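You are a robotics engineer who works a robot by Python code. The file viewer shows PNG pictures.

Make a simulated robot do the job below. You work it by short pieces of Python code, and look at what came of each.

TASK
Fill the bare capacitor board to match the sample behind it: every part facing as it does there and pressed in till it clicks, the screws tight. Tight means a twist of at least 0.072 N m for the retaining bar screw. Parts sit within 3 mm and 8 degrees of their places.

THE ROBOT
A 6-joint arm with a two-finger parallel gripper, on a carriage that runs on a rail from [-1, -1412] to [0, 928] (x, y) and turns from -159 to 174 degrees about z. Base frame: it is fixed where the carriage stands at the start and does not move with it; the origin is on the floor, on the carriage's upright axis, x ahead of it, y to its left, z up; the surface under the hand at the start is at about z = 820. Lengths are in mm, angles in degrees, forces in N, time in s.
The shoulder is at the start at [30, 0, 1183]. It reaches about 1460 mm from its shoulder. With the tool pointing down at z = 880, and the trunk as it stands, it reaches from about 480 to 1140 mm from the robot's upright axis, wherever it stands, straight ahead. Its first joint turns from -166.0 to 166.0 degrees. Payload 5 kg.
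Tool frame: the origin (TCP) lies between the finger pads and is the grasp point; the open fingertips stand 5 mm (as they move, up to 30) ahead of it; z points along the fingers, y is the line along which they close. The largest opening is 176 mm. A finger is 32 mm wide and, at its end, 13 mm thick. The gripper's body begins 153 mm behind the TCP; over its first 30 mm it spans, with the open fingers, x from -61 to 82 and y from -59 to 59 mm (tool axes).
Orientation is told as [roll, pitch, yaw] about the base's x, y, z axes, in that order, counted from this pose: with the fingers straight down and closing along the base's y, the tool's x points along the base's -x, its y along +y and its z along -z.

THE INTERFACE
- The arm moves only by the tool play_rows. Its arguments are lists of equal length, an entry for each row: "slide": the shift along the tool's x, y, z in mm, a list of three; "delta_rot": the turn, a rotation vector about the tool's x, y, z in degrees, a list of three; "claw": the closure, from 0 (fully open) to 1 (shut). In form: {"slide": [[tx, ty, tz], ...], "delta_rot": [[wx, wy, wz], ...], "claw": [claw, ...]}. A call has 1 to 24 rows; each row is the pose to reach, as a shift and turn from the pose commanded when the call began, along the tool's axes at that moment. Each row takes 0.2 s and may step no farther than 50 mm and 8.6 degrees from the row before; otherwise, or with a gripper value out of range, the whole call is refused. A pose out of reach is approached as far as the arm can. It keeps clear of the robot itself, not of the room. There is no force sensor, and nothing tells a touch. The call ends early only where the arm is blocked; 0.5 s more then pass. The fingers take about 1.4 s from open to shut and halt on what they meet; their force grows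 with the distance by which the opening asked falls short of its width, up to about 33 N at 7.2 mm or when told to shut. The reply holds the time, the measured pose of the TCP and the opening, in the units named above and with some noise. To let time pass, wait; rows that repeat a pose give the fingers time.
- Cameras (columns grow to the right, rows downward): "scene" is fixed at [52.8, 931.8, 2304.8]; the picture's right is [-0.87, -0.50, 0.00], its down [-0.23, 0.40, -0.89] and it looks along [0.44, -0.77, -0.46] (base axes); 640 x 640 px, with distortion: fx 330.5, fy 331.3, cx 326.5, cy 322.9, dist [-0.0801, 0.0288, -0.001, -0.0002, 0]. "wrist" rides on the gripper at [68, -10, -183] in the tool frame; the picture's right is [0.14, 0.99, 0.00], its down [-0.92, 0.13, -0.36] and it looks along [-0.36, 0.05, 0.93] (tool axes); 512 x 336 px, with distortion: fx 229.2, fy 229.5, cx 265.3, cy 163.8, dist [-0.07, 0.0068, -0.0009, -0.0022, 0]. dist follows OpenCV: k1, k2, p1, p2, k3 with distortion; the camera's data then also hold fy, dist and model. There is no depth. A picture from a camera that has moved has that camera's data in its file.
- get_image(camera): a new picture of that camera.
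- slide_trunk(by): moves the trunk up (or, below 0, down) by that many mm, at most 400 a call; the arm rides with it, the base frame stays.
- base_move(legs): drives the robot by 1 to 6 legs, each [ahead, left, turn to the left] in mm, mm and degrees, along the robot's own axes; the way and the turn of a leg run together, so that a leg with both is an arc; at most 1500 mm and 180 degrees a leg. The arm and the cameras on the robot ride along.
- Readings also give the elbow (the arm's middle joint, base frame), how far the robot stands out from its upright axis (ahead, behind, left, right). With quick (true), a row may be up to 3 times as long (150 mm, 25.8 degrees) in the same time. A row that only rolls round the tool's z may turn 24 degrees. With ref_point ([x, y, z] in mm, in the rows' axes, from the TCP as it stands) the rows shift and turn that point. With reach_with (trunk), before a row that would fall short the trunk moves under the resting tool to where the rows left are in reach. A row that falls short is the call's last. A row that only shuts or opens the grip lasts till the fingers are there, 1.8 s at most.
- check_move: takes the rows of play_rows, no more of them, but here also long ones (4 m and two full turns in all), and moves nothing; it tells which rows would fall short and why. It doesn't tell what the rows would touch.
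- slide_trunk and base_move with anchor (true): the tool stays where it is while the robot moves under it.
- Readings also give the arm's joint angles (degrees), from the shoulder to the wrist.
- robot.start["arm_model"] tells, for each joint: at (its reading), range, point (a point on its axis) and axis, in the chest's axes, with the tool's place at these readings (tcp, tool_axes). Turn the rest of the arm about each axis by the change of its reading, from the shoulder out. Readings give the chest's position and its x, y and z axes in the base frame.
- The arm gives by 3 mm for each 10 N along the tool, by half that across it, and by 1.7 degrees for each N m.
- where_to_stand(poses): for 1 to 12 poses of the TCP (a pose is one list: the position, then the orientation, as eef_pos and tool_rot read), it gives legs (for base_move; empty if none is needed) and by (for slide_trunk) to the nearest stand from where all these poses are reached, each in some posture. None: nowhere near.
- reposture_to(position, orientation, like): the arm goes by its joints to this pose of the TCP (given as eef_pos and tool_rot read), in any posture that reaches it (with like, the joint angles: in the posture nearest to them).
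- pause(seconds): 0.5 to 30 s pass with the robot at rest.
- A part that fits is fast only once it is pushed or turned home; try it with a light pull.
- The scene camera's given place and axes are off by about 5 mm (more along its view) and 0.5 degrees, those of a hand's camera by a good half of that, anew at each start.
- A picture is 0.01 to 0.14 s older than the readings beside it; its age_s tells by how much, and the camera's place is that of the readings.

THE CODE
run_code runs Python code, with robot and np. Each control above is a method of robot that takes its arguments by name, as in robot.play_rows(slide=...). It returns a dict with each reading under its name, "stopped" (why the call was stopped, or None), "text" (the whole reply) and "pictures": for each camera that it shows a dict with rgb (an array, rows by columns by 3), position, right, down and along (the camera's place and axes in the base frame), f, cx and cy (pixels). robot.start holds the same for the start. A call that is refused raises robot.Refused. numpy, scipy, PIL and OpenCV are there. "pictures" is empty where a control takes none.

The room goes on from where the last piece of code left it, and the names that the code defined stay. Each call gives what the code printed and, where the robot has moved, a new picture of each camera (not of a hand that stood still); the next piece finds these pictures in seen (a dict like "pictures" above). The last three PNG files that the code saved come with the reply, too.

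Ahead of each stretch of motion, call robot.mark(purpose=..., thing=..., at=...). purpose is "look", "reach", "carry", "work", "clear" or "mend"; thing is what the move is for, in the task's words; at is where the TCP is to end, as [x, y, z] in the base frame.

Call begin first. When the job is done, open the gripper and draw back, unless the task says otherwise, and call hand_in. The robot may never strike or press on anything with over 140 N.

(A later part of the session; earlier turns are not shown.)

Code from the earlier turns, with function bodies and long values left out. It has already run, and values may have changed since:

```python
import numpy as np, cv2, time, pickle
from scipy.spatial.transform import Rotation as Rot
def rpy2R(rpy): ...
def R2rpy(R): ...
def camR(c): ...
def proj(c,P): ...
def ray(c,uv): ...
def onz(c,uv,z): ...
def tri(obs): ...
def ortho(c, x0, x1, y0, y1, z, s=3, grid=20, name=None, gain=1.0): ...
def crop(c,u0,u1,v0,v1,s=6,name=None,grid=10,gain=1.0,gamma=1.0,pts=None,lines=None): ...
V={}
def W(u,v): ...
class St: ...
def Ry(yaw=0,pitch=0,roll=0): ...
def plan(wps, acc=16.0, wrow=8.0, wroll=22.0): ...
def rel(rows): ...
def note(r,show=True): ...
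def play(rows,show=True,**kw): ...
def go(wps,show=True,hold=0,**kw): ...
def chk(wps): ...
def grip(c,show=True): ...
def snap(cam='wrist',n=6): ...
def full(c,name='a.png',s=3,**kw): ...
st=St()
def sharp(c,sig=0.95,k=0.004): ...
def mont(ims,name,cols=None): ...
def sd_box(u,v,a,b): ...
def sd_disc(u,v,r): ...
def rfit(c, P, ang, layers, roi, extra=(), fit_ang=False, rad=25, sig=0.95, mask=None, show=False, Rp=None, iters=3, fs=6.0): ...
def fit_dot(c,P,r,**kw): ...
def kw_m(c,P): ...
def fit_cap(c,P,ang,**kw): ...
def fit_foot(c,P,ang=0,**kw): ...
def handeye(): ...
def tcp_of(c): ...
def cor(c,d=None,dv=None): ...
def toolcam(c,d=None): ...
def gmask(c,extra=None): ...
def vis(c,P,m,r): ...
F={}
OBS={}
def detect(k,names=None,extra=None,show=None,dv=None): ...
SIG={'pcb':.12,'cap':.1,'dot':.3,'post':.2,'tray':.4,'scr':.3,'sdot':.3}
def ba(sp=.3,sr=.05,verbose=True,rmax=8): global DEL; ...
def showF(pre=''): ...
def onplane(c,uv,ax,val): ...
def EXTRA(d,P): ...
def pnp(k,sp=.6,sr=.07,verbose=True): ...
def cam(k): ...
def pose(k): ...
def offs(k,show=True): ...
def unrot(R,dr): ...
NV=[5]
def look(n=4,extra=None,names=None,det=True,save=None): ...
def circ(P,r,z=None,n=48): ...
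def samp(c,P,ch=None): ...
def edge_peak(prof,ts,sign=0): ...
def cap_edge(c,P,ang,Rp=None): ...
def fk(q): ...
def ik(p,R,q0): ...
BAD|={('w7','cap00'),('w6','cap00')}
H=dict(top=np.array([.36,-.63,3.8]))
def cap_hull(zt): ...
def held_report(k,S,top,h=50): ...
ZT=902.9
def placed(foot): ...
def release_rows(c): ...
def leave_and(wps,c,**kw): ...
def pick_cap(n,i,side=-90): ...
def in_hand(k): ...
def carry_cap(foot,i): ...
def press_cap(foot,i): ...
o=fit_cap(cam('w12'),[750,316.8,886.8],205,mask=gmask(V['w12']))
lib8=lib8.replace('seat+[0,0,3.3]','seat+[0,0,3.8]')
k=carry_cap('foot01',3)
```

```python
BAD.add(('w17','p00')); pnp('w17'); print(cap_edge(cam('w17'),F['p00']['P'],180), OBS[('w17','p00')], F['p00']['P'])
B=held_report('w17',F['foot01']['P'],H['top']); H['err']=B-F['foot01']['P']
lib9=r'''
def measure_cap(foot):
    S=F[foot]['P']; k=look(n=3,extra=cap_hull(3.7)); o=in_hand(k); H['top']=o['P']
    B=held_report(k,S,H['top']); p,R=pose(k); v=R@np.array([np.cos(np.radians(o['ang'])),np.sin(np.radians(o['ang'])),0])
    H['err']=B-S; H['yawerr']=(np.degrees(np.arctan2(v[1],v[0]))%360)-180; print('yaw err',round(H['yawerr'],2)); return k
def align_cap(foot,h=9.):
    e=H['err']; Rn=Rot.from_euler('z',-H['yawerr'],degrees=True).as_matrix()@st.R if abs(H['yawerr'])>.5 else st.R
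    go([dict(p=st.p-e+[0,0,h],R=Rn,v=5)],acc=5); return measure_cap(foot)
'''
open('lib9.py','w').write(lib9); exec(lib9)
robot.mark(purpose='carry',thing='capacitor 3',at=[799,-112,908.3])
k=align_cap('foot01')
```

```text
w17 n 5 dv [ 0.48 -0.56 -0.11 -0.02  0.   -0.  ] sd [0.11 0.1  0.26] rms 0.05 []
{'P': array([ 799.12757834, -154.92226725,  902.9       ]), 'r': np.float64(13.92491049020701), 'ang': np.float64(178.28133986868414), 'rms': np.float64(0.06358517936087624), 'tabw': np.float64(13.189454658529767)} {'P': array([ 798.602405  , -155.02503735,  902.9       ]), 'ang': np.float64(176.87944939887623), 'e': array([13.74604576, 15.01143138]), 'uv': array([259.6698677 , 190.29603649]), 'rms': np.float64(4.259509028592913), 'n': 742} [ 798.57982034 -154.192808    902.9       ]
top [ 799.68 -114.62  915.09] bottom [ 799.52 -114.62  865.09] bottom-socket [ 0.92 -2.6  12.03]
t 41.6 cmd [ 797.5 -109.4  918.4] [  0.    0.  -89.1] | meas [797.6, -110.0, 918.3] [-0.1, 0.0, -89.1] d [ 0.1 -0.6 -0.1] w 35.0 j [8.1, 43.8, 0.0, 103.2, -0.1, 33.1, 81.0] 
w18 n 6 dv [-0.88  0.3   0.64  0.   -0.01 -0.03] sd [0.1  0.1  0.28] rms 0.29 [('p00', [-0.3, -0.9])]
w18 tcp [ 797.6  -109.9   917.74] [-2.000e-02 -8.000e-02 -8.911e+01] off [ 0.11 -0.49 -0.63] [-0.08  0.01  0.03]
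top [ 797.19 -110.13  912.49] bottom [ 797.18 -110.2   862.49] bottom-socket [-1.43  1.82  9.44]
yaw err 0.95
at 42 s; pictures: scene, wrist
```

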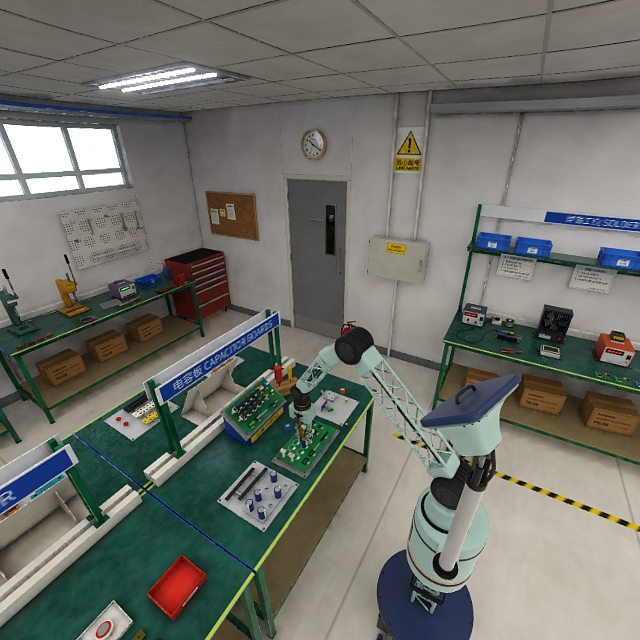

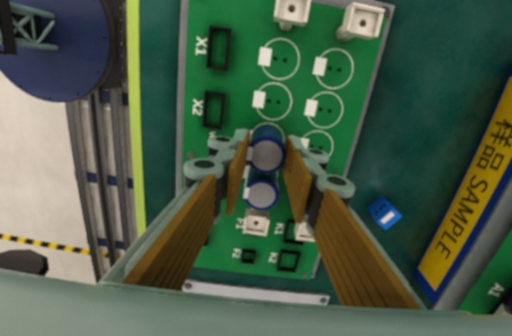

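```python
BAD.add(('w18','p00')); pnp('w18'); held_report('w18',F['foot01']['P'],H['top'])
ims=[]
for k in ['w13','w15','w17','w18']:
    c=cam(k); P=F['p00']['P']; u,v=proj(c,P)
    ims.append(crop(sharp(c,.9,.03),u-26,u+26,v-28,v+24,s=12,grid=0,lines=[circ(P,13.75),circ(P,17.5),circ(P,17.5,853)]))
    if k in('w17','w18'): print(k,cap_edge(c,P,180))
mont(ims,'a.png',2)
for k,n in [('w12','cap10'),('w12','cap12'),('w16','cap01'),('w16','cap03'),('w16','cap12')]:
    try: print(k,n,np.round(F[n]['P'],2),cap_edge(cam(k),F[n]['P'],F[n]['a']))
    except Exception as e: print(e)
```

```text
w18 n 5 dv [-0.81  0.28  0.74  0.    0.02 -0.  ] sd [0.1  0.1  0.27] rms 0.07 []
top [ 797.26 -110.16  912.59] bottom [ 797.22 -110.23  862.59] bottom-socket [-1.38  1.8   9.53]
w17 {'P': array([ 799.12757834, -154.92226725,  902.9       ]), 'r': np.float64(13.92491049020701), 'ang': np.float64(178.28133986868414), 'rms': np.float64(0.06358517936087624), 'tabw': np.float64(13.189454658529767)}
w18 {'P': array([ 799.1709594 , -154.81141891,  902.9       ]), 'r': np.float64(13.936397853218985), 'ang': np.float64(177.9566151357135), 'rms': np.float64(0.08011978051653994), 'tabw': np.float64(12.96336456934143)}
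w12 cap10 [819.91 136.81 886.81] {'P': array([819.89107168, 137.02560978, 886.81294279]), 'r': np.float64(13.764408900426103), 'ang': np.float64(-70.22455373363208), 'rms': np.float64(0.10267527105509895), 'tabw': np.float64(13.040198553196689)}
w12 cap12 [819.94 256.73 886.81] {'P': array([819.96953038, 256.69334507, 886.80518273]), 'r': np.float64(13.70713988525649), 'ang': np.float64(219.770291249378), 'rms': np.float64(0.03752083846904775), 'tabw': np.float64(12.736373320606884)}
w16 cap01 [749.96 196.86 886.8 ] {'P': array([749.45988871, 197.13057423, 886.8024164 ]), 'r': np.float64(13.102634051860097), 'ang': np.float64(253.60421207770267), 'rms': np.float64(1.2928683830557224), 'tabw': np.float64(12.99958950987368)}
w16 cap03 [750.1  316.56 886.8 ] {'P': array([750.0749491 , 316.52806161, 886.8       ]), 'r': np.float64(13.697983708688366), 'ang': np.float64(200.06551739938186), 'rms': np.float64(0.044131384973695384), 'tabw': np.float64(12.54460306280112)}
w16 cap12 [819.94 256.73 886.81] {'P': array([819.9996601 , 256.63280411, 886.80518273]), 'r': np.float64(13.747467969327259), 'ang': np.float64(219.5092412666111), 'rms': np.float64(0.038104372852065964), 'tabw': np.float64(12.770128907407738)}
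at 42 s; pictures: a.png
```

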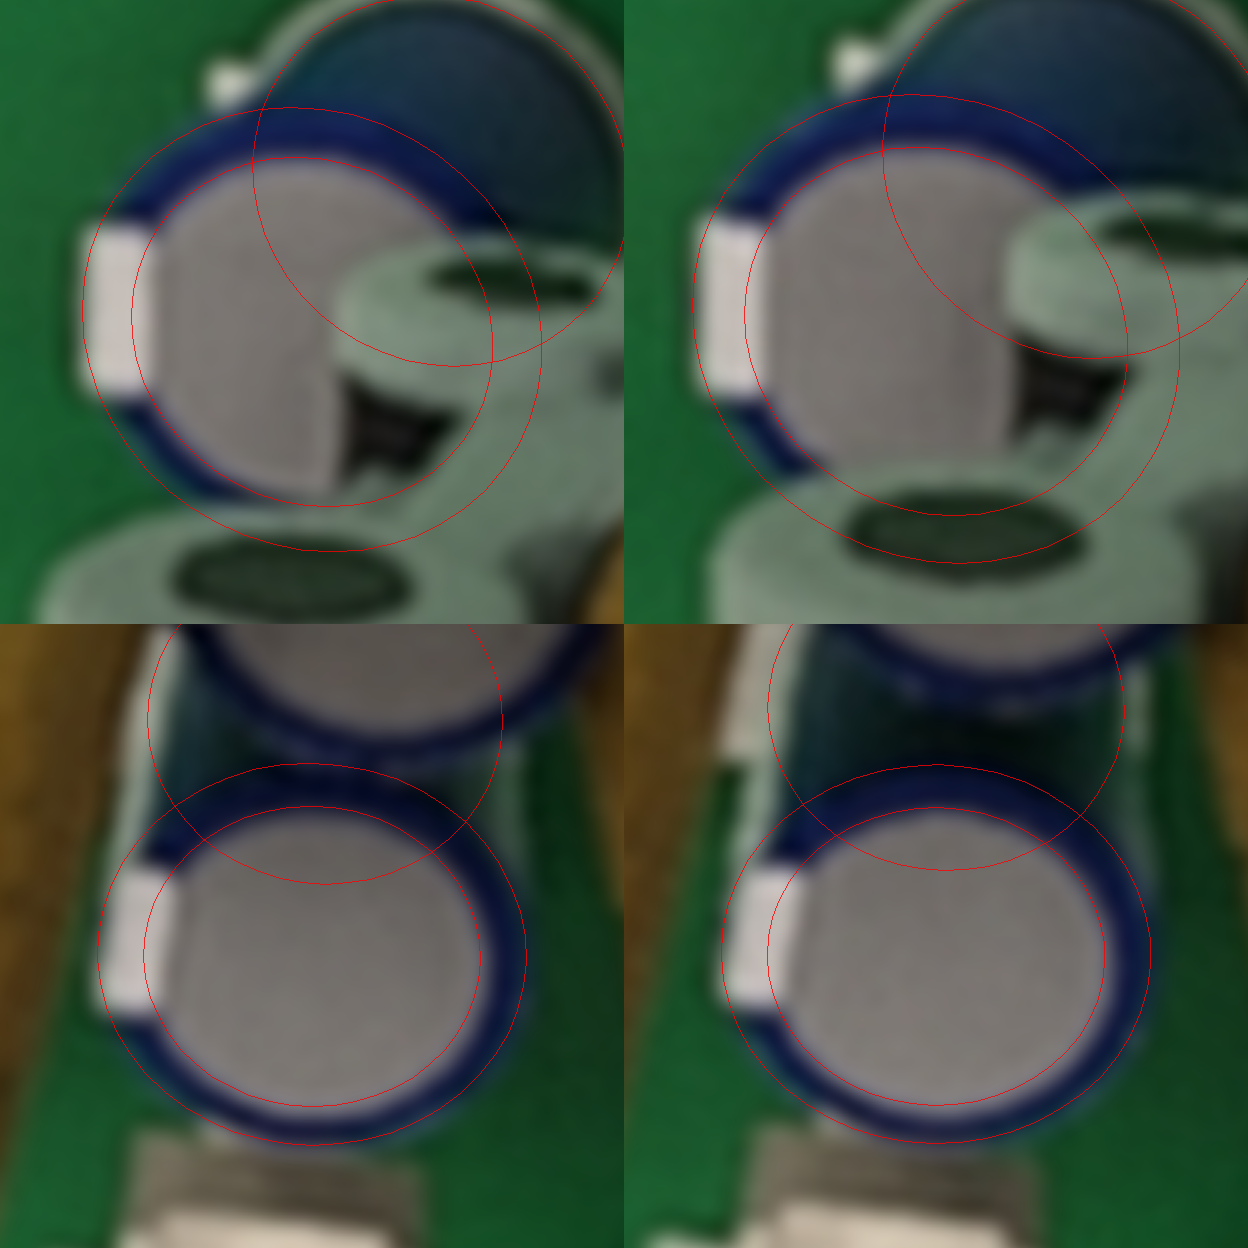

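```python
for k in ['w8','w11','w17','w18']:
    c=cam(k); o=fit_dot(c,F['post00']['P'],1.7); print(k,'post00',np.round(o['P']-F['post00']['P'],2),round(o['rms'],1))
    o=fit_dot(c,F['dot10']['P'],4); print(k,'dot10',np.round(o['P']-F['dot10']['P'],2),round(o['rms'],1))
def cap_edge2(c,P,angs):
    P=np.array(P,float); out=[]
    A=np.radians(angs); ts=np.arange(11,16.6,.15); D=np.c_[np.cos(A),np.sin(A),0*A]
    pr=samp(c,P+D[:,None]*ts[None,:,None]); pr=pr[...,0]+pr[...,1]
    return np.array([edge_peak(p,ts,-1)[0] for p in pr])
angs=np.array([70,85,100,115,130,140,220,230,240,250,270,300,330,0,30])
print(angs)
for k in ['w13','w14','w15','w17','w18']: print(k,np.round(cap_edge2(cam(k),F['p00']['P'],angs)-13.75,2))
for k in ['w13','w14','w15','w17','w18']:
    c=cam(k); P=F['p00']['P']; t=np.arange(2.5,10.5,.15); ed=[]
    for s in(-1,1):
        pr=np.mean([samp(c,P+np.array([-r,0,0])+s*np.array([0,1,0])*t[:,None]) for r in(13.8,14.3,14.8)],0); ed.append(s*edge_peak(pr[:,0]+pr[:,1],t,-1)[0])
    t=np.arange(10,21,.1); pr=np.mean([samp(c,P+np.array([0,r,0])+np.array([-1,0,0])*t[:,None]) for r in(-2,0,2)],0)[:,0]
    print(k,'tab y',np.round(ed,2),'tab x',round(edge_peak(pr[:50],t[:50],1)[0],2),round(edge_peak(pr[50:],t[50:],-1)[0],2))
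```

```text
w8 post00 [ 0.07 -0.08  0.  ] 4.2
w8 dot10 [-0.4  -0.14  0.  ] 2.0
w11 post00 [0.04 0.14 0.  ] 5.8
w11 dot10 [-0.17 -0.29  0.  ] 1.8
w17 post00 [-0.05  0.15  0.  ] 3.2
w17 dot10 [ 0.14 -0.94  0.  ] 2.0
w18 post00 [-0.03  0.25  0.  ] 5.0
w18 dot10 [ 0.27 -0.21  0.  ] 2.0
[ 70  85 100 115 130 140 220 230 240 250 270 300 330   0  30]
w13 [ 1.400e-01  1.200e-01 -7.000e-02 -5.000e-02 -7.000e-02 -4.000e-02
 -4.000e-02  1.000e-02  3.000e-02 -5.000e-01  2.230e+00 -1.375e+01
  2.020e+00  2.470e+00 -2.230e+00]
w14 [  0.16   0.1    0.1    0.06  -0.06   0.     0.02  -0.18  -0.86   0.48
  -1.74  -0.55   2.07 -13.75   1.77]
w15 [  0.28   0.16   0.02   0.06   0.04   0.07  -0.02  -0.31  -1.05   0.38
  -1.82  -0.64   2.08 -13.75   1.92]
w17 [-0.4  -0.57 -0.66 -0.71 -0.73 -0.68  0.39  0.43  0.58  0.52  0.94  1.08
  1.09  0.71  0.24]
w18 [-0.2  -0.27 -0.31 -0.65 -0.72 -0.65  0.14  0.33  0.41  0.36  0.79  1.04
  1.07  0.77  0.27]
w13 tab y [-6.52  6.6 ] tab x 12.36 17.41
w14 tab y [-6.42  6.45] tab x 12.46 17.18
w15 tab y [-6.34  6.49] tab x 12.49 17.01
w17 tab y [-6.87  6.23] tab x 11.98 16.82
w18 tab y [-6.57  6.17] tab x 11.91 16.98
at 42 s; pictures: none, as the robot has not moved
```

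```python
F['p00']['gone']=True
go([dict(p=[798.8,-111.5,st.p[2]-1.2],R=Ry(-90),v=2)],acc=3)
k=measure_cap('foot01')
print(cap_edge(cam(k),F['p00']['P'],180))
```

```text
t 42.6 cmd [ 798.8 -111.5  917.2] [  0.   0. -90.] | meas [799.0, -112.0, 915.3] [-0.1, 0.0, -89.8] d [ 0.2 -0.5 -1.9] w 35.0 j [8.2, 44.0, 0.0, 103.0, 0.0, 33.1, 81.7] 
w19 n 5 dv [ 0.12  0.06  0.77  0.   -0.01 -0.03] sd [0.1  0.1  0.26] rms 0.07 []
w19 tcp [ 799.04 -111.86  915.13] [-1.50e-01  2.00e-02 -8.99e+01] off [ 0.24 -0.36 -2.05] [0.02 0.15 0.1 ]
top [ 798.59 -112.11  909.88] bottom [ 798.47 -112.09  859.88] bottom-socket [-0.14 -0.07  6.82]
yaw err 0.06
{'P': array([ 799.13666413, -154.82630057,  902.9       ]), 'r': np.float64(13.926643860223283), 'ang': np.float64(178.23398563822943), 'rms': np.float64(0.0653141760176293), 'tabw': np.float64(13.019404800088804)}
at 43 s; pictures: scene, wrist
```

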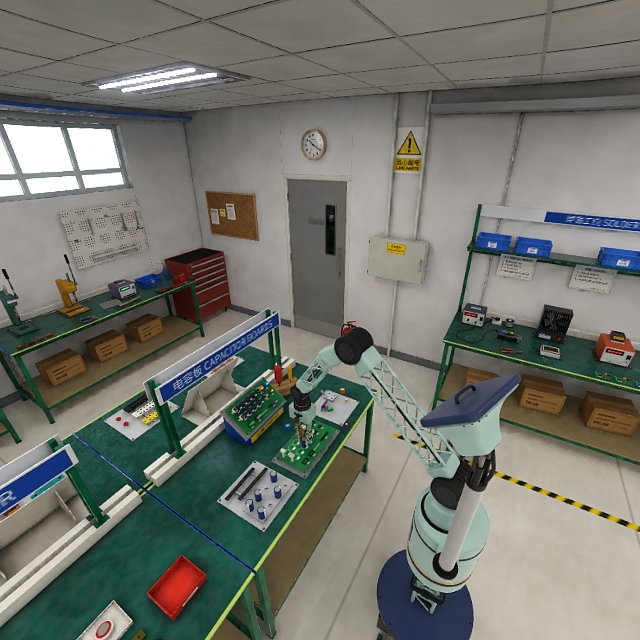

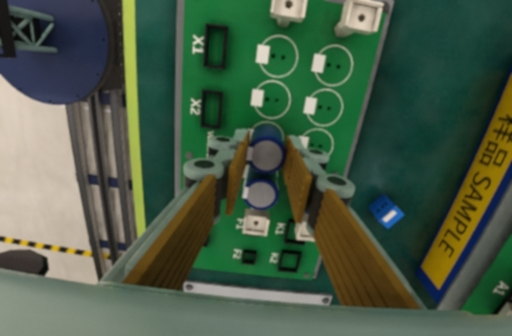

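```python
lib9+=r'''
def press_cap(foot,i,gain=.5):
    e=H['err']; S=F[foot]['P']; assert np.abs(e[:2]).max()<1.3 and 5<e[2]<16 and abs(H['yawerr'])<3
    k='w%d'%NV[0]; p,R=pose(k); at=(p-e).round(1).tolist()
    seat=np.r_[st.p[:2]-gain*e[:2],p[2]-e[2]+1.0]; robot.mark(purpose='work',thing='capacitor %d'%i,at=at)
    go(([dict(p=seat+[0,0,8],v=5,r=2)] if e[2]>9.5 else [])+[dict(p=seat-[0,0,6],v=5)],acc=5)
    z1=st.r['eef_pos'][2]; k=look(n=2,extra=cap_hull(3.7)); B1=held_report(k,S,H['top'])
    if B1[2]-S[2]>1.0: print('NOT SEATED'); return False
    robot.mark(purpose='work',thing='capacitor %d (light pull)'%i,at=at)
    go([dict(p=seat+[0,0,3.2],v=5)],acc=6)
    k=look(n=3,extra=cap_hull(3.7)); B=held_report(k,S,H['top']); o=in_hand(k); print('in hand',np.round(o['P'],2),round(o['ang'],2),'rise',round(B[2]-B1[2],2),round(st.r['eef_pos'][2]-z1,2))
    ok=B[2]-B1[2]<.6
    if ok: placed(foot); F['p'+foot[4:]]['gone']=True
    print('HOLDS' if ok else 'CAME OUT'); return ok
'''
open('lib9.py','w').write(lib9); exec(lib9)
F['p10']['gone']=True
ok=press_cap('foot01',3)
k='w%d'%NV[0]; print(cap_edge(cam(k),F['p00']['P'],180)); print(cap_edge(cam(k),F['p01']['P'],180),F['p01']['P'])
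crop(sharp(V[k],.9,.03),220,320,110,240,s=9,name='c.png',grid=0,gamma=.8)
```

```text
t 43.5 cmd [ 798.9 -111.5  903.3] [  0.   0. -90.] | meas [799.8, -110.9, 907.5] [-0.2, 0.0, -89.8] d [0.9 0.6 4.2] w 35.0 j [8.2, 44.6, 0.0, 102.9, 0.0, 32.7, 81.7] 
w20 n 5 dv [ 0.41  0.09  0.05 -0.01 -0.01 -0.  ] sd [0.1  0.09 0.24] rms 0.06 []
w20 tcp [ 799.08 -111.81  908.82] [-2.100e-01 -1.000e-02 -8.999e+01] off [ 0.21 -0.34  5.52] [-0.01  0.21  0.01]
top [ 798.63 -112.06  903.58] bottom [ 798.44 -112.06  853.58] bottom-socket [-0.16 -0.04  0.52]
t 44.3 cmd [ 798.9 -111.5  912.5] [  0.   0. -90.] | meas [799.8, -110.9, 907.5] [-0.2, -0.1, -89.8] d [ 0.9  0.6 -5. ] w 35.0 j [8.2, 44.5, 0.0, 103.1, -0.2, 32.6, 81.8] 
w21 n 5 dv [ 0.48  0.14  0.01 -0.   -0.02 -0.01] sd [0.1  0.09 0.24] rms 0.06 []
w21 tcp [ 799.07 -111.78  908.76] [-2.e-01 -7.e-02 -9.e+01] off [ 0.2  -0.31 -3.75] [-0.07  0.2  -0.  ]
top [ 798.62 -112.03  903.51] bottom [ 798.45 -112.09  853.51] bottom-socket [-0.16 -0.06  0.46]
in hand [-0.3  -0.38  5.25] -89.9 rise -0.06 0.0
HOLDS
{'P': array([ 799.04036643, -154.9611598 ,  902.9       ]), 'r': np.float64(13.92677110014663), 'ang': np.float64(178.6999349527227), 'rms': np.float64(0.06303506854405683), 'tabw': np.float64(13.134093702573118)}
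{'P': array([ 798.68998558, -112.29030561,  902.9       ]), 'r': np.float64(13.791728813019606), 'ang': np.float64(179.95401640730034), 'rms': np.float64(0.06524616445182775), 'tabw': np.float64(12.88126360334782)} [ 798.60332293 -112.02657521  902.9       ]
at 44 s; pictures: scene, wrist, c.png
```

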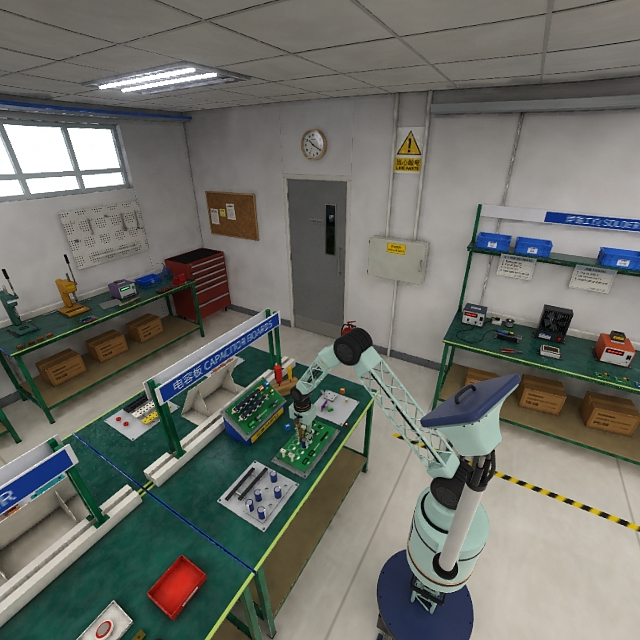

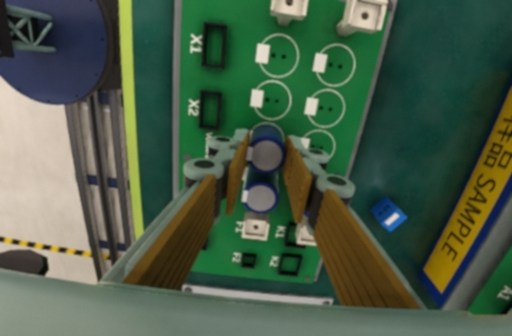

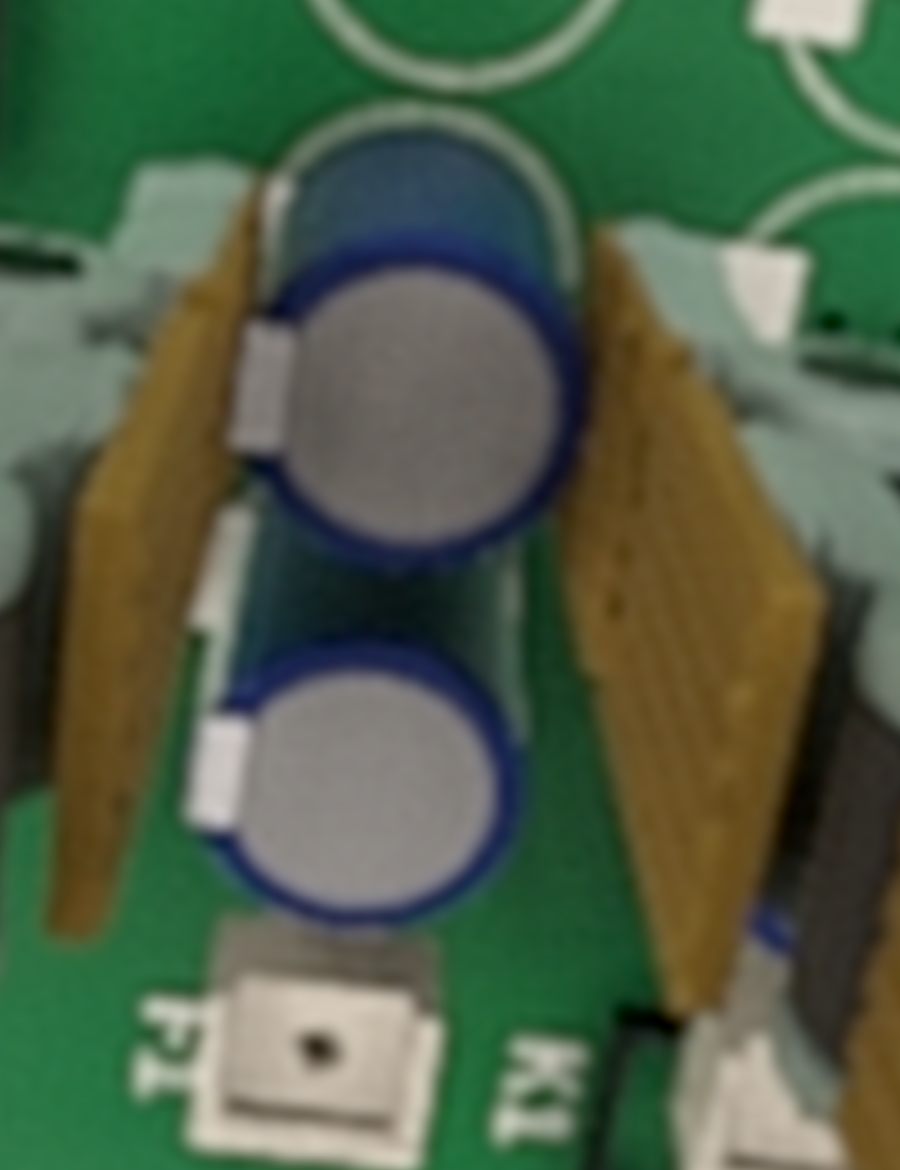

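```python
robot.mark(purpose='clear',thing='capacitor 3',at=[799,-112,911]); grip(.75,show=False)
robot.mark(purpose='mend',thing='capacitor 1 (recheck)',at=[799,-154.2,908.5])
go([dict(p=[798.8,-154.2,909.5],v=10)],acc=5)
k0=look(n=3,extra=cap_hull(3.7)); print('open',cap_edge(cam(k0),F['p00']['P'],180),'p01',cap_edge(cam(k0),F['p01']['P'],180))
full(sharp(V[k0],.9,.03),'b.png',s=2)
```

```text
t 46.8 cmd [ 798.8 -154.2  909.5] [  0.   0. -90.] | meas [799.3, -154.0, 909.6] [-0.2, 0.0, -89.8] d [0.5 0.2 0.1] w 43.6 j [11.4, 44.8, 0.0, 101.9, 0.0, 33.4, 78.5] 
w22 n 8 dv [0.54 0.13 0.91 0.01 0.02 0.02] sd [0.1  0.1  0.23] rms 0.13 []
w22 tcp [ 799.16 -154.69  909.58] [ -0.22   0.09 -89.89] off [ 0.36 -0.49  0.08] [0.09 0.22 0.11]
open {'P': array([ 799.11913128, -154.59288717,  902.9       ]), 'r': np.float64(13.84350906065831), 'ang': np.float64(178.20720777225299), 'rms': np.float64(0.047205016770130635), 'tabw': np.float64(13.00610697573811)} p01 {'P': array([ 798.78313943, -112.2589045 ,  902.9       ]), 'r': np.float64(13.771057944875636), 'ang': np.float64(180.33050923156347), 'rms': np.float64(0.03764813892742844), 'tabw': np.float64(12.763415579175318)}
at 47 s; pictures: scene, wrist, b.png
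```

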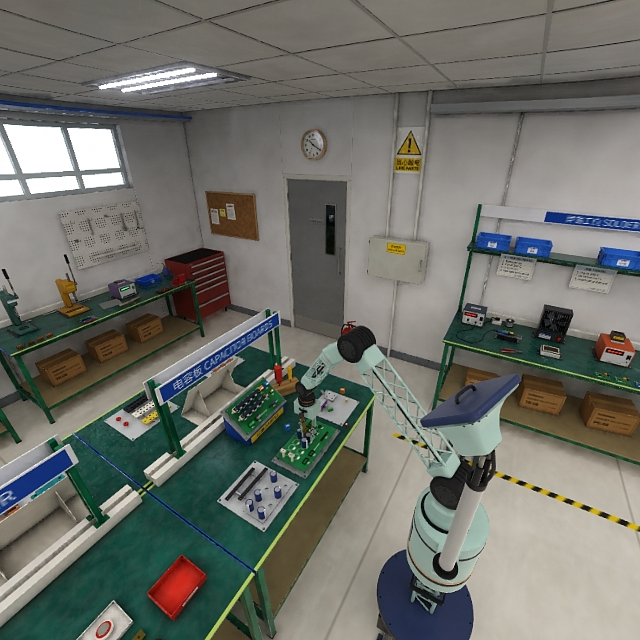

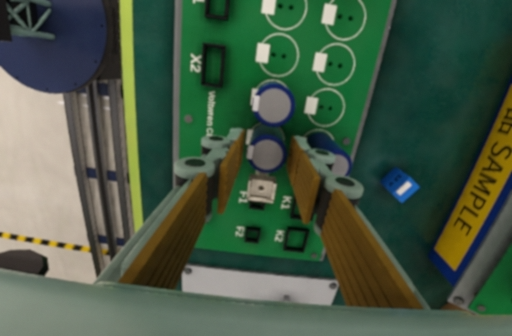

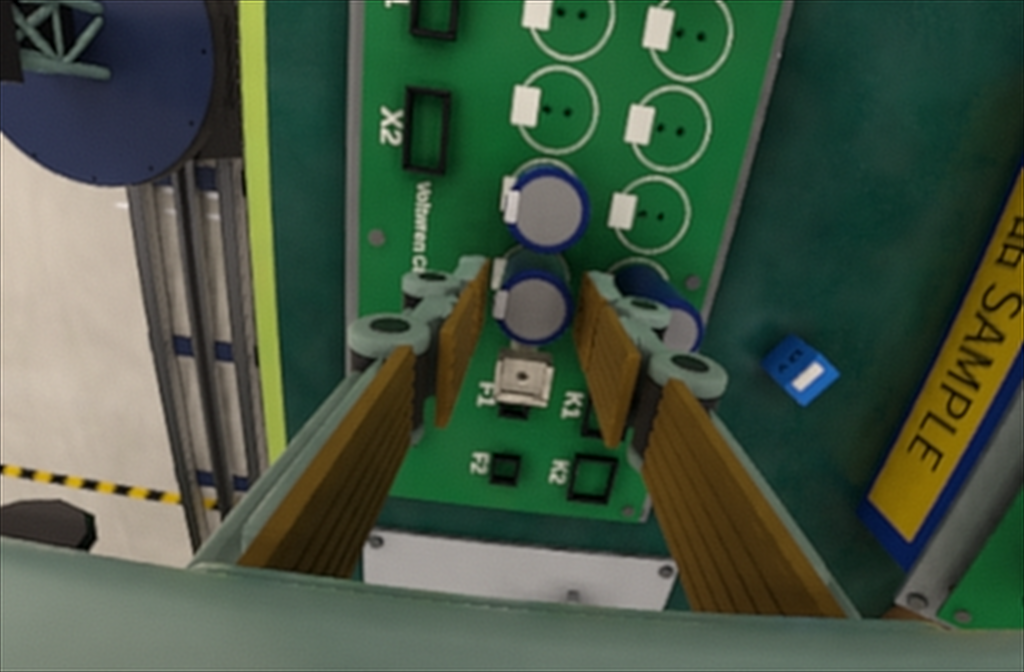

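```python
robot.mark(purpose='mend',thing='capacitor 1 (light pull)',at=[799,-154.2,912])
grip(1.0)
k=look(n=3,extra=cap_hull(3.7)); p,R=pose(k); o=cap_edge(cam(k),[799,-154.1,904.4],180); H['top']=R.T@(o['P']-p); print(o,H['top'])
z0=p[2]
go([dict(p=[st.p[0],st.p[1],z0+4.2],v=4)],acc=5)
k=measure_cap('foot00'); print('rise',pose(k)[0][2]-z0,H['top'])
```

```text
t 47.6 cmd [ 798.8 -154.2  909.5] [  0.   0. -90.] | meas [799.2, -154.0, 909.6] [-0.1, 0.0, -89.7] d [0.4 0.2 0.1] w 34.6 j [11.3, 44.8, 0.0, 101.9, 0.0, 33.4, 78.5] 
w23 n 8 dv [0.5  0.1  0.92 0.02 0.01 0.01] sd [0.1  0.09 0.22] rms 0.1 []
w23 tcp [ 799.04 -154.73  909.53] [-2.100e-01  6.000e-02 -8.989e+01] off [ 0.24 -0.53  0.03] [0.06 0.21 0.11]
{'P': array([ 798.56885913, -154.03383744,  904.4       ]), 'r': np.float64(13.704605397832744), 'ang': np.float64(178.1487911392233), 'rms': np.float64(0.04761454857734903), 'tabw': np.float64(12.827402625214088)} [ 0.69494793 -0.45036142  5.13702851]
t 48.4 cmd [ 798.8 -154.2  913.7] [  0.   0. -90.] | meas [799.8, -154.3, 913.2] [-0.1, 0.0, -89.7] d [ 1.  -0.1 -0.5] w 34.6 j [11.3, 44.7, 0.0, 101.8, -0.1, 33.7, 78.6] 
w24 n 8 dv [ 1.06 -0.48  0.6   0.01 -0.01 -0.03] sd [0.1  0.1  0.22] rms 0.08 []
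w24 tcp [ 800.37 -154.01  913.03] [-1.800e-01 -4.000e-02 -8.989e+01] off [ 1.57  0.19 -0.71] [-0.04  0.18  0.11]
top [ 799.9  -153.32  907.89] bottom [ 799.74 -153.36  857.89] bottom-socket [1.16 0.83 4.81]
yaw err -1.74
rise 3.4908901740544707 [ 0.69261052 -0.46109667  5.13702851]
at 48 s; pictures: scene, wrist
```

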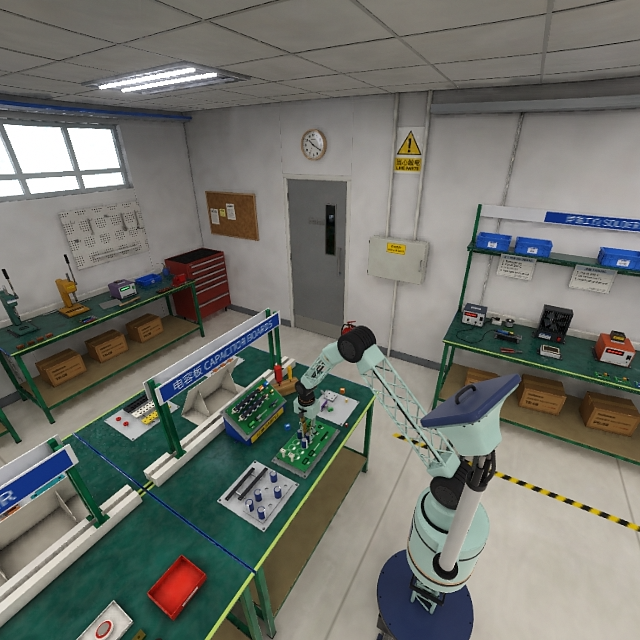

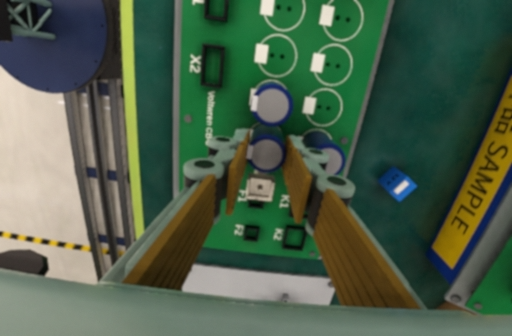

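```python
robot.mark(purpose='mend',thing='capacitor 1 (lift clear and press home)',at=[799,-154.8,908.2])
Rn=Ry(-88.3); t=F['foot00']['P']+[0,0,11]-Rn@(H['top']+[0,0,50])
go([dict(p=t-[.5,0,-1],R=Rn,v=4)],acc=4)
k=measure_cap('foot00')
for kk in ['w22','w23','w24',k]:
    print(kk,np.round(cap_edge2(cam(kk),F['p10']['P'],np.array([-60,-45,-30,-15,0,15,30,45,60]))-13.75,2), np.round(cap_edge(cam(kk),F['p01']['P'],180)['P'],2))
```

```text
t 49.6 cmd [ 798.6 -154.9  920.2] [  0.    0.  -88.3] | meas [798.2, -154.6, 920.0] [-0.1, 0.1, -88.3] d [-0.4  0.3 -0.2] w 34.6 j [11.4, 44.1, 0.0, 102.1, 0.0, 33.9, 76.9] 
w25 n 8 dv [ 0.14  0.2  -0.51 -0.01  0.02  0.04] sd [0.11 0.1  0.23] rms 0.09 []
w25 tcp [ 797.76 -154.69  919.56] [ -0.13   0.   -88.43] off [-0.8   0.18 -0.66] [-0.    0.13 -0.13]
top [ 797.28 -154.    914.42] bottom [ 797.17 -154.    864.42] bottom-socket [-1.41  0.19 11.35]
yaw err -0.26
w22 [ -1.39   2.37 -13.75 -13.75   2.57   2.37   1.03  -1.2   -2.31] [ 798.78 -112.26  902.9 ]
w23 [ 0.34  0.04  0.63  0.57  0.47  0.24  0.13 -0.1  -0.25] [ 798.78 -112.26  902.9 ]
w24 [1.54 0.37 0.89 0.84 0.71 0.55 0.45 0.2  0.06] [ 798.71 -112.18  902.9 ]
w25 [ 2.38  0.76  0.79  0.69  0.55  0.47  0.2   0.03 -0.23] [ 798.76 -112.24  902.9 ]
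at 50 s; pictures: scene, wrist
```

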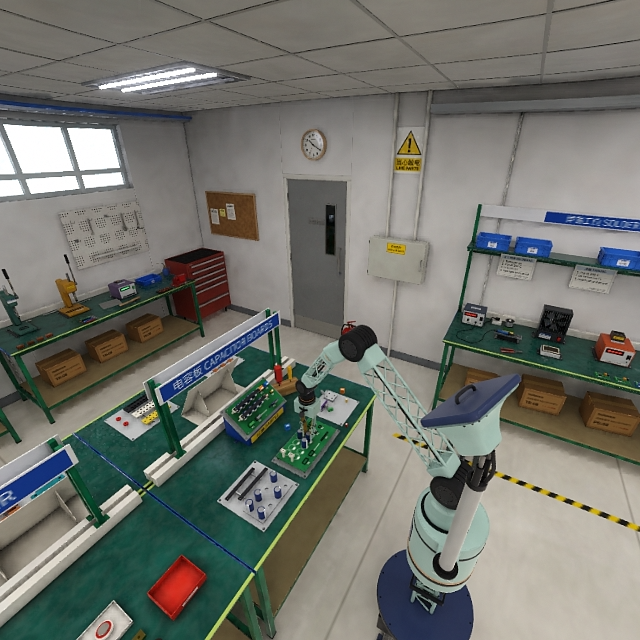

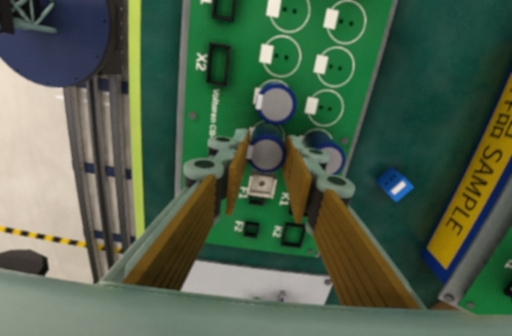

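```python
robot.mark(purpose='mend',thing='capacitor 1 (press home)',at=[799,-154.8,908.2])
go([dict(p=[799.0,-154.9,st.p[2]-4],v=3)],acc=4)
k=measure_cap('foot00')
ok=press_cap('foot00',1)
k='w%d'%NV[0]
print(np.round(cap_edge2(cam(k),F['p10']['P'],np.array([-60,-45,-30,-15,0,15,30,45,60]))-13.75,2), np.round(cap_edge(cam(k),F['p01']['P'],180)['P'],2))
c=cam(k); P=F['p10']['P']; u,v=proj(c,P)
crop(sharp(c,.9,.03),u-30,u+26,v-34,v+24,s=14,grid=0,lines=[circ(P,13.75,903.3),circ(P,17.5,903.3),circ(P,17.5,853)],name='a.png')
```

```text
t 50.3 cmd [ 799.  -154.9  916.2] [  0.    0.  -88.3] | meas [798.6, -154.7, 914.8] [-0.2, 0.1, -88.3] d [-0.4  0.2 -1.4] w 34.6 j [11.3, 44.5, 0.0, 101.9, 0.0, 33.8, 77.0] 
w26 n 8 dv [ 0.38  0.67  1.02  0.04 -0.03  0.01] sd [0.1  0.1  0.22] rms 0.08 []
w26 tcp [ 798.94 -154.12  915.03] [-3.100e-01 -2.000e-02 -8.842e+01] off [-0.06  0.78 -1.19] [-0.03  0.31 -0.12]
top [ 798.44 -153.43  909.89] bottom [ 798.17 -153.45  859.89] bottom-socket [-0.41  0.74  6.81]
yaw err -0.08
t 51.1 cmd [ 799.2 -155.3  903.2] [  0.    0.  -88.3] | meas [799.5, -155.4, 909.0] [-0.4, 0.2, -88.3] d [ 0.3 -0.1  5.8] w 34.6 j [11.4, 45.1, 0.0, 101.6, 0.0, 33.7, 76.9] 
w27 n 8 dv [ 0.31 -0.68  1.02  0.01 -0.   -0.01] sd [0.1  0.09 0.23] rms 0.13 []
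w27 tcp [ 799.25 -154.84  908.38] [ -0.44   0.15 -88.41] off [0.04 0.43 5.17] [ 0.14  0.44 -0.11]
top [ 798.73 -154.13  903.25] bottom [ 798.35 -154.01  853.25] bottom-socket [-0.23  0.19  0.17]
t 51.9 cmd [ 799.2 -155.3  912.4] [  0.    0.  -88.3] | meas [799.4, -155.4, 909.0] [-0.3, 0.2, -88.3] d [ 0.2 -0.1 -3.4] w 34.6 j [11.4, 44.9, 0.0, 101.8, 0.0, 33.5, 76.9] 
w28 n 8 dv [ 0.34 -0.63  1.03  0.01  0.   -0.01] sd [0.1  0.09 0.23] rms 0.13 []
w28 tcp [ 799.15 -154.83  908.42] [ -0.35   0.14 -88.41] off [-0.05  0.44 -4.  ] [ 0.13  0.36 -0.11]
top [ 798.64 -154.12  903.28] bottom [ 798.33 -154.01  853.28] bottom-socket [-0.25  0.19  0.2 ]
in hand [ 0.69 -0.44  5.14] -87.93 rise 0.03 0.0
HOLDS
[-1.67  0.66  0.77  1.01  0.9   0.84  0.57  0.34  0.04] [ 798.76 -112.2   902.9 ]
at 52 s; pictures: scene, wrist, a.png
```

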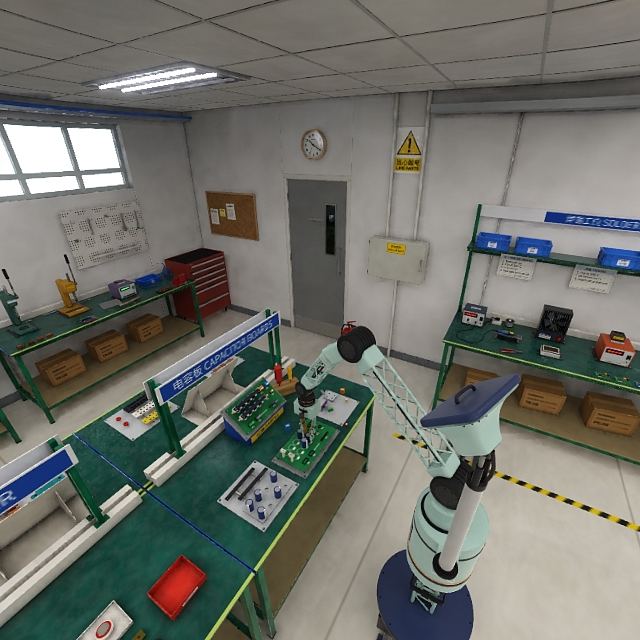

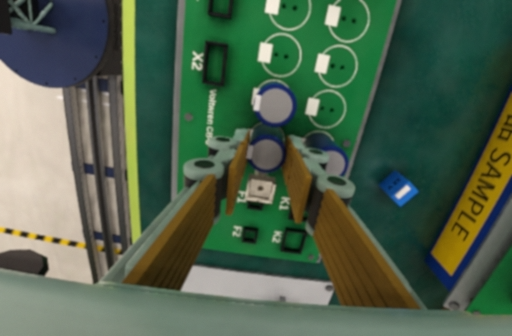

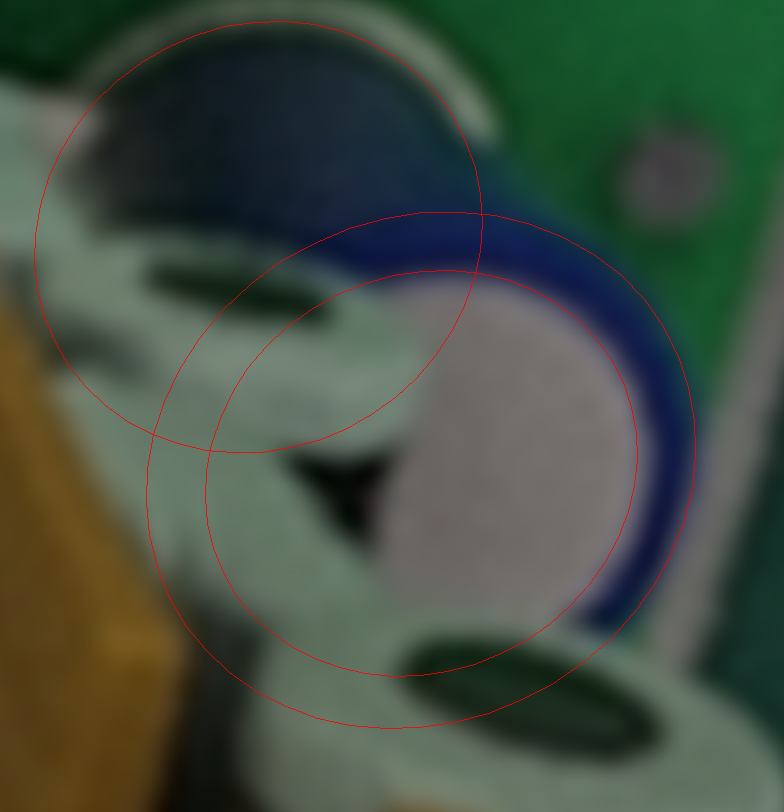

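```python
robot.mark(purpose='clear',thing='capacitor 1',at=[799,-154.8,945]); grip(.75,show=False)
robot.mark(purpose='mend',thing='capacitor 2 (recheck)',at=[855,-154.2,912])
go([dict(p=[st.p[0]+.5,st.p[1],948],v=7,r=8),dict(p=[854.8,-154.3,948],R=Ry(-90),v=20,r=8),dict(p=[854.8,-154.3,912],v=7)],acc=5)
k=look(n=4,extra=cap_hull(8)); c=cam(k)
print('p10',cap_edge(c,F['p10']['P'],180),'\np01',cap_edge(c,F['p01']['P'],180))
print(np.round(cap_edge2(c,F['p00']['P'],np.array([70,85,100,115,130,140,220,230]))-13.75,2))
full(sharp(V[k],.9,.03),'b.png',s=2)
```

```text
t 56.7 cmd [ 854.8 -154.3  912. ] [  0.   0. -90.] | meas [856.4, -155.3, 915.0] [-0.4, 0.0, -89.8] d [ 1.6 -1.   3. ] w 43.2 j [10.5, 47.9, 0.0, 93.1, -0.2, 39.4, 79.5] 
w29 n 8 dv [ 0.57  0.31 -0.27  0.02 -0.05 -0.  ] sd [0.11 0.09 0.21] rms 0.17 []
w29 tcp [ 856.19 -154.43  914.93] [-5.300e-01 -6.000e-02 -8.998e+01] off [ 1.39 -0.13  2.93] [-0.06  0.53  0.02]
p10 {'P': array([ 854.58370287, -154.65623144,  902.9       ]), 'r': np.float64(13.846865165845305), 'ang': np.float64(185.9892055785907), 'rms': np.float64(0.0378869685034754), 'tabw': np.float64(13.077403919477987)} 
p01 {'P': array([ 798.67749062, -112.15029985,  902.9       ]), 'r': np.float64(13.772001600017084), 'ang': np.float64(179.99180879887257), 'rms': np.float64(0.04953666095891163), 'tabw': np.float64(12.86329973719469)}
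[ 0.1   0.07 -0.03 -0.04 -0.04 -0.01  0.05 -0.01]
at 57 s; pictures: scene, wrist, b.png
```

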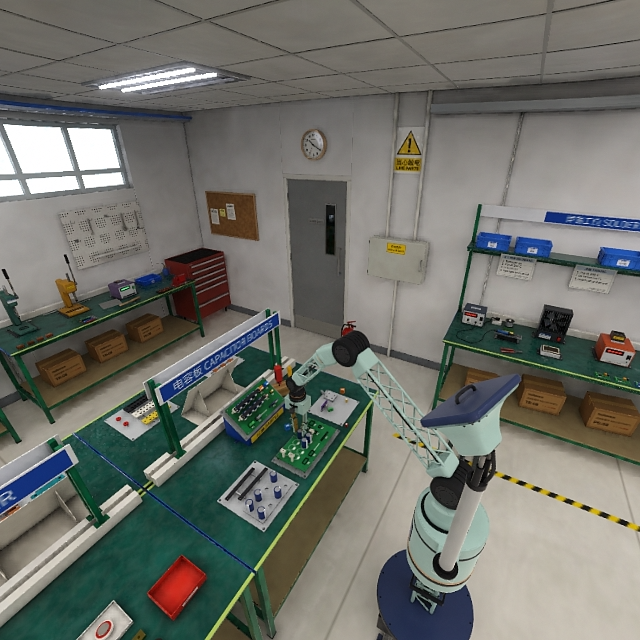

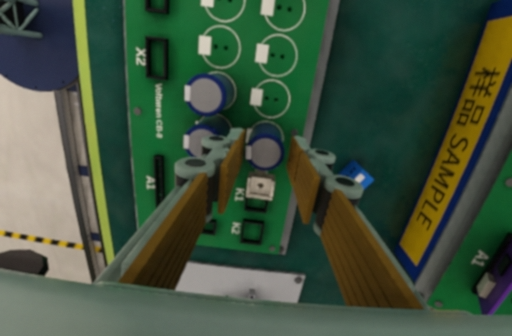

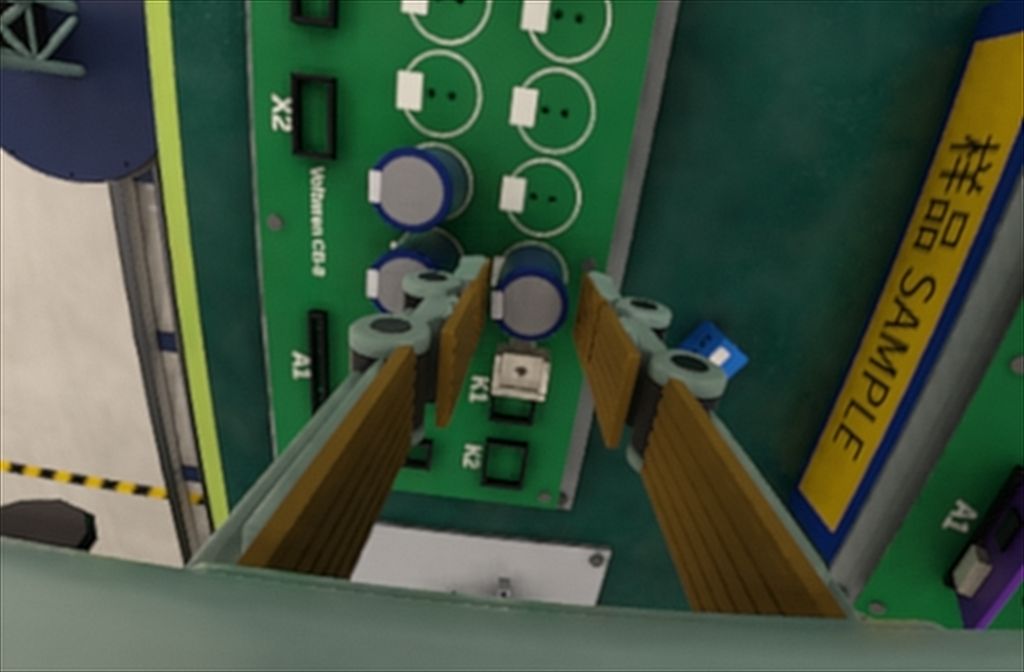

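```python
for l in st.log[5:]: print(l['t'],np.round(l['cmd'],1),l['claw'],'|',np.round(l['pos']-l['cmd'],1),l['rot'],l['w'])
print(st.r['text'])
```

```text
13.3 [748.9 136.5 891.7] 0.75 | [-0.1  0.4 -1.2] [ -0.4   0.1 -89.7] 43.8
14.1 [748.9 136.5 891.7] 1.0 | [-0.2  0.4 -0.8] [ -0.4   0.1 -89.7] 34.7
17.6 [ 798.6 -154.5  920. ] 1.0 | [ 0.9  0.3 -0.5] [  0.   -0.1 -89.7] 34.7
18.8 [ 798.5 -154.5  902.7] 1.0 | [1.  0.6 3.9] [  0.   -0.2 -89.9] 34.7
19.6 [ 798.5 -154.5  909.7] 1.0 | [ 1.   0.6 -3.1] [  0.   -0.1 -89.7] 34.7
20.3 [ 798.5 -154.5  911.3] 1.0 | [ 1.   0.6 -4.7] [  0.    0.  -89.7] 34.7
21.1 [ 798.5 -154.5  911.3] 0.75 | [-0.4  0.4 -1.8] [ -0.1  -0.1 -89.9] 43.6
24.5 [820.1 196.6 891.7] 0.75 | [ 0.1  0.7 -0.1] [ 0.000e+00 -1.000e-01 -1.051e+02] 43.6
25.5 [820.1 196.6 891.7] 1.0 | [-0.   0.7  0.1] [ 0.000e+00 -1.000e-01 -1.052e+02] 34.8
29.2 [ 854.3 -154.5  921.2] 1.0 | [ 0.5  0.6 -0.3] [  0.1   0.  -90.3] 34.8
30.3 [ 854.5 -155.   903. ] 1.0 | [ 0.4 -0.4  5.9] [  0.1   0.1 -90.3] 34.8
31.1 [ 854.5 -155.   911.6] 1.0 | [ 0.3 -0.3 -2.7] [  0.1   0.1 -90.3] 34.8
32.1 [ 854.5 -155.   911.6] 0.75 | [ 0.3 -0.5  0.4] [  0.2   0.  -89.8] 43.3
35.7 [750.1 256.4 891.7] 0.75 | [-0.5  0.7  1.4] [-1.000e-01  2.000e-01 -1.248e+02] 43.3
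36.8 [750.1 256.4 891.7] 1.0 | [-0.8  0.7  1.3] [  -0.2    0.2 -124.8] 35.0
40.7 [ 798.4 -112.   921.4] 1.0 | [ 1.5 -3.1 -1.8] [  0.    0.  -90.1] 35.0
41.6 [ 797.5 -109.4  918.4] 1.0 | [ 0.1 -0.6 -0.1] [ -0.1   0.  -89.1] 35.0
42.6 [ 798.8 -111.5  917.2] 1.0 | [ 0.2 -0.5 -1.9] [ -0.1   0.  -89.8] 35.0
43.5 [ 798.9 -111.5  903.3] 1.0 | [0.9 0.6 4.2] [ -0.2   0.  -89.8] 35.0
44.3 [ 798.9 -111.5  912.5] 1.0 | [ 0.9  0.6 -5. ] [ -0.2  -0.1 -89.8] 35.0
45.1 [ 798.9 -111.5  912.5] 0.75 | [0.  0.9 0.7] [ -0.1  -0.1 -89.8] 43.6
46.8 [ 798.8 -154.2  909.5] 0.75 | [0.5 0.2 0.1] [ -0.2   0.  -89.8] 43.6
47.6 [ 798.8 -154.2  909.5] 1.0 | [0.4 0.2 0.1] [ -0.1   0.  -89.7] 34.6
48.4 [ 798.8 -154.2  913.7] 1.0 | [ 1.  -0.1 -0.5] [ -0.1   0.  -89.7] 34.6
49.6 [ 798.6 -154.9  920.2] 1.0 | [-0.4  0.3 -0.2] [ -0.1   0.1 -88.3] 34.6
50.3 [ 799.  -154.9  916.2] 1.0 | [-0.4  0.2 -1.4] [ -0.2   0.1 -88.3] 34.6
51.1 [ 799.2 -155.3  903.2] 1.0 | [ 0.3 -0.1  5.8] [ -0.4   0.2 -88.3] 34.6
51.9 [ 799.2 -155.3  912.4] 1.0 | [ 0.2 -0.1 -3.4] [ -0.3   0.2 -88.3] 34.6
53.2 [ 799.2 -155.3  912.4] 0.75 | [-0.1  0.9 -0.5] [ -0.3   0.2 -88.3] 43.7
56.7 [ 854.8 -154.3  912. ] 0.75 | [ 1.6 -1.   3. ] [ -0.4   0.  -89.8] 43.2
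time: 56.7
eef_pos: [856.4, -155.3, 915.0]
tool_rot: [-0.4, 0.0, -89.8]
grip_width: 43.2
joint angles: [10.5, 47.9, 0.0, 93.1, -0.2, 39.4, 79.5]
elbow: [534.6, -93.8, 1585.6]
joints allow a turn about the tool's z of: [90.0, -250.0]
trunk travel left (down, up): [-150.0, 200.0]
robot x, y, heading: [3.8, -0.5, 0.1]
stands out: [923.0, 247.0, 1158.0, 1642.0]
chest position: [-0.1, 1.3, 1183.2]
chest axes: [[1.0, 0.0, 0.0001], [0.0, 1.0, 0.0], [-0.0001, 0.0, 1.0]]
at 57 s; pictures: none, as the robot has not moved
```

```python
robot.mark(purpose='mend',thing='capacitor 2 (lift clear and press home)',at=[855,-154.2,914])
grip(1.0)
k=look(n=3,extra=cap_hull(9)); p,R=pose(k); o=cap_edge(cam(k),[854.6,-154.1,904.5],186); H['top']=R.T@(o['P']-p); print(o,H['top'])
z0=p[2]; yawc=-90-(o['ang']-180)
Rn=Ry(yawc); t=F['foot10']['P']+[0,0,10]-Rn@(H['top']+[0,0,50])
def in_hand(k): return cap_edge(toolcam(V[k]),H['top'],H.get('a0',H['side']))
H['a0']=-96
go([dict(p=[st.p[0],st.p[1],z0+5.5],v=4,r=1),dict(p=t-[.3,0,-.5],R=Rn,v=3)],acc=4,wrow=3)
k=measure_cap('foot10'); print('rise',pose(k)[0][2]-z0,H['top'])
```

```text
t 57.4 cmd [ 854.8 -154.3  912. ] [  0.   0. -90.] | meas [854.6, -154.9, 912.5] [0.0, 0.0, -90.0] d [-0.2 -0.6  0.5] w 35.0 j [10.6, 47.8, 0.0, 93.8, -0.2, 38.3, 79.5] 
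w30 n 8 dv [ 0.47 -0.09  0.15  0.   -0.04 -0.04] sd [0.1  0.09 0.2 ] rms 0.11 []
w30 tcp [ 855.   -154.93  911.34] [-1.000e-02 -8.000e-02 -9.001e+01] off [ 0.2  -0.63 -0.66] [-0.08  0.01 -0.01]
{'P': array([ 854.56070475, -153.64549225,  904.5       ]), 'r': np.float64(13.64836530867253), 'ang': np.float64(186.67458384690153), 'rms': np.float64(0.057122932733228333), 'tabw': np.float64(12.991460333612308)} [ 1.29125936 -0.43772692  6.8341243 ]
t 59.7 cmd [ 854.6 -155.5  920.4] [  0.    0.  -96.7] | meas [854.0, -154.9, 919.7] [0.2, -0.1, -96.6] d [-0.6  0.6 -0.7] w 35.0 j [10.6, 47.3, 0.0, 93.9, -0.2, 38.7, 86.2] 
w31 n 8 dv [ 0.22 -1.27 -0.17 -0.04 -0.01 -0.02] sd [0.1  0.1  0.22] rms 0.12 []
w31 tcp [ 854.29 -155.16  919.18] [ 1.500e-01 -6.000e-02 -9.666e+01] off [-0.28  0.38 -1.21] [-0.07 -0.14  0.02]
top [ 854.06 -153.81  912.34] bottom [ 854.18 -153.88  862.34] bottom-socket [-0.4   0.33  9.29]
yaw err 0.12
rise 7.845487671577757 [ 1.32533206 -0.39838791  6.8341243 ]
at 60 s; pictures: scene, wrist
```

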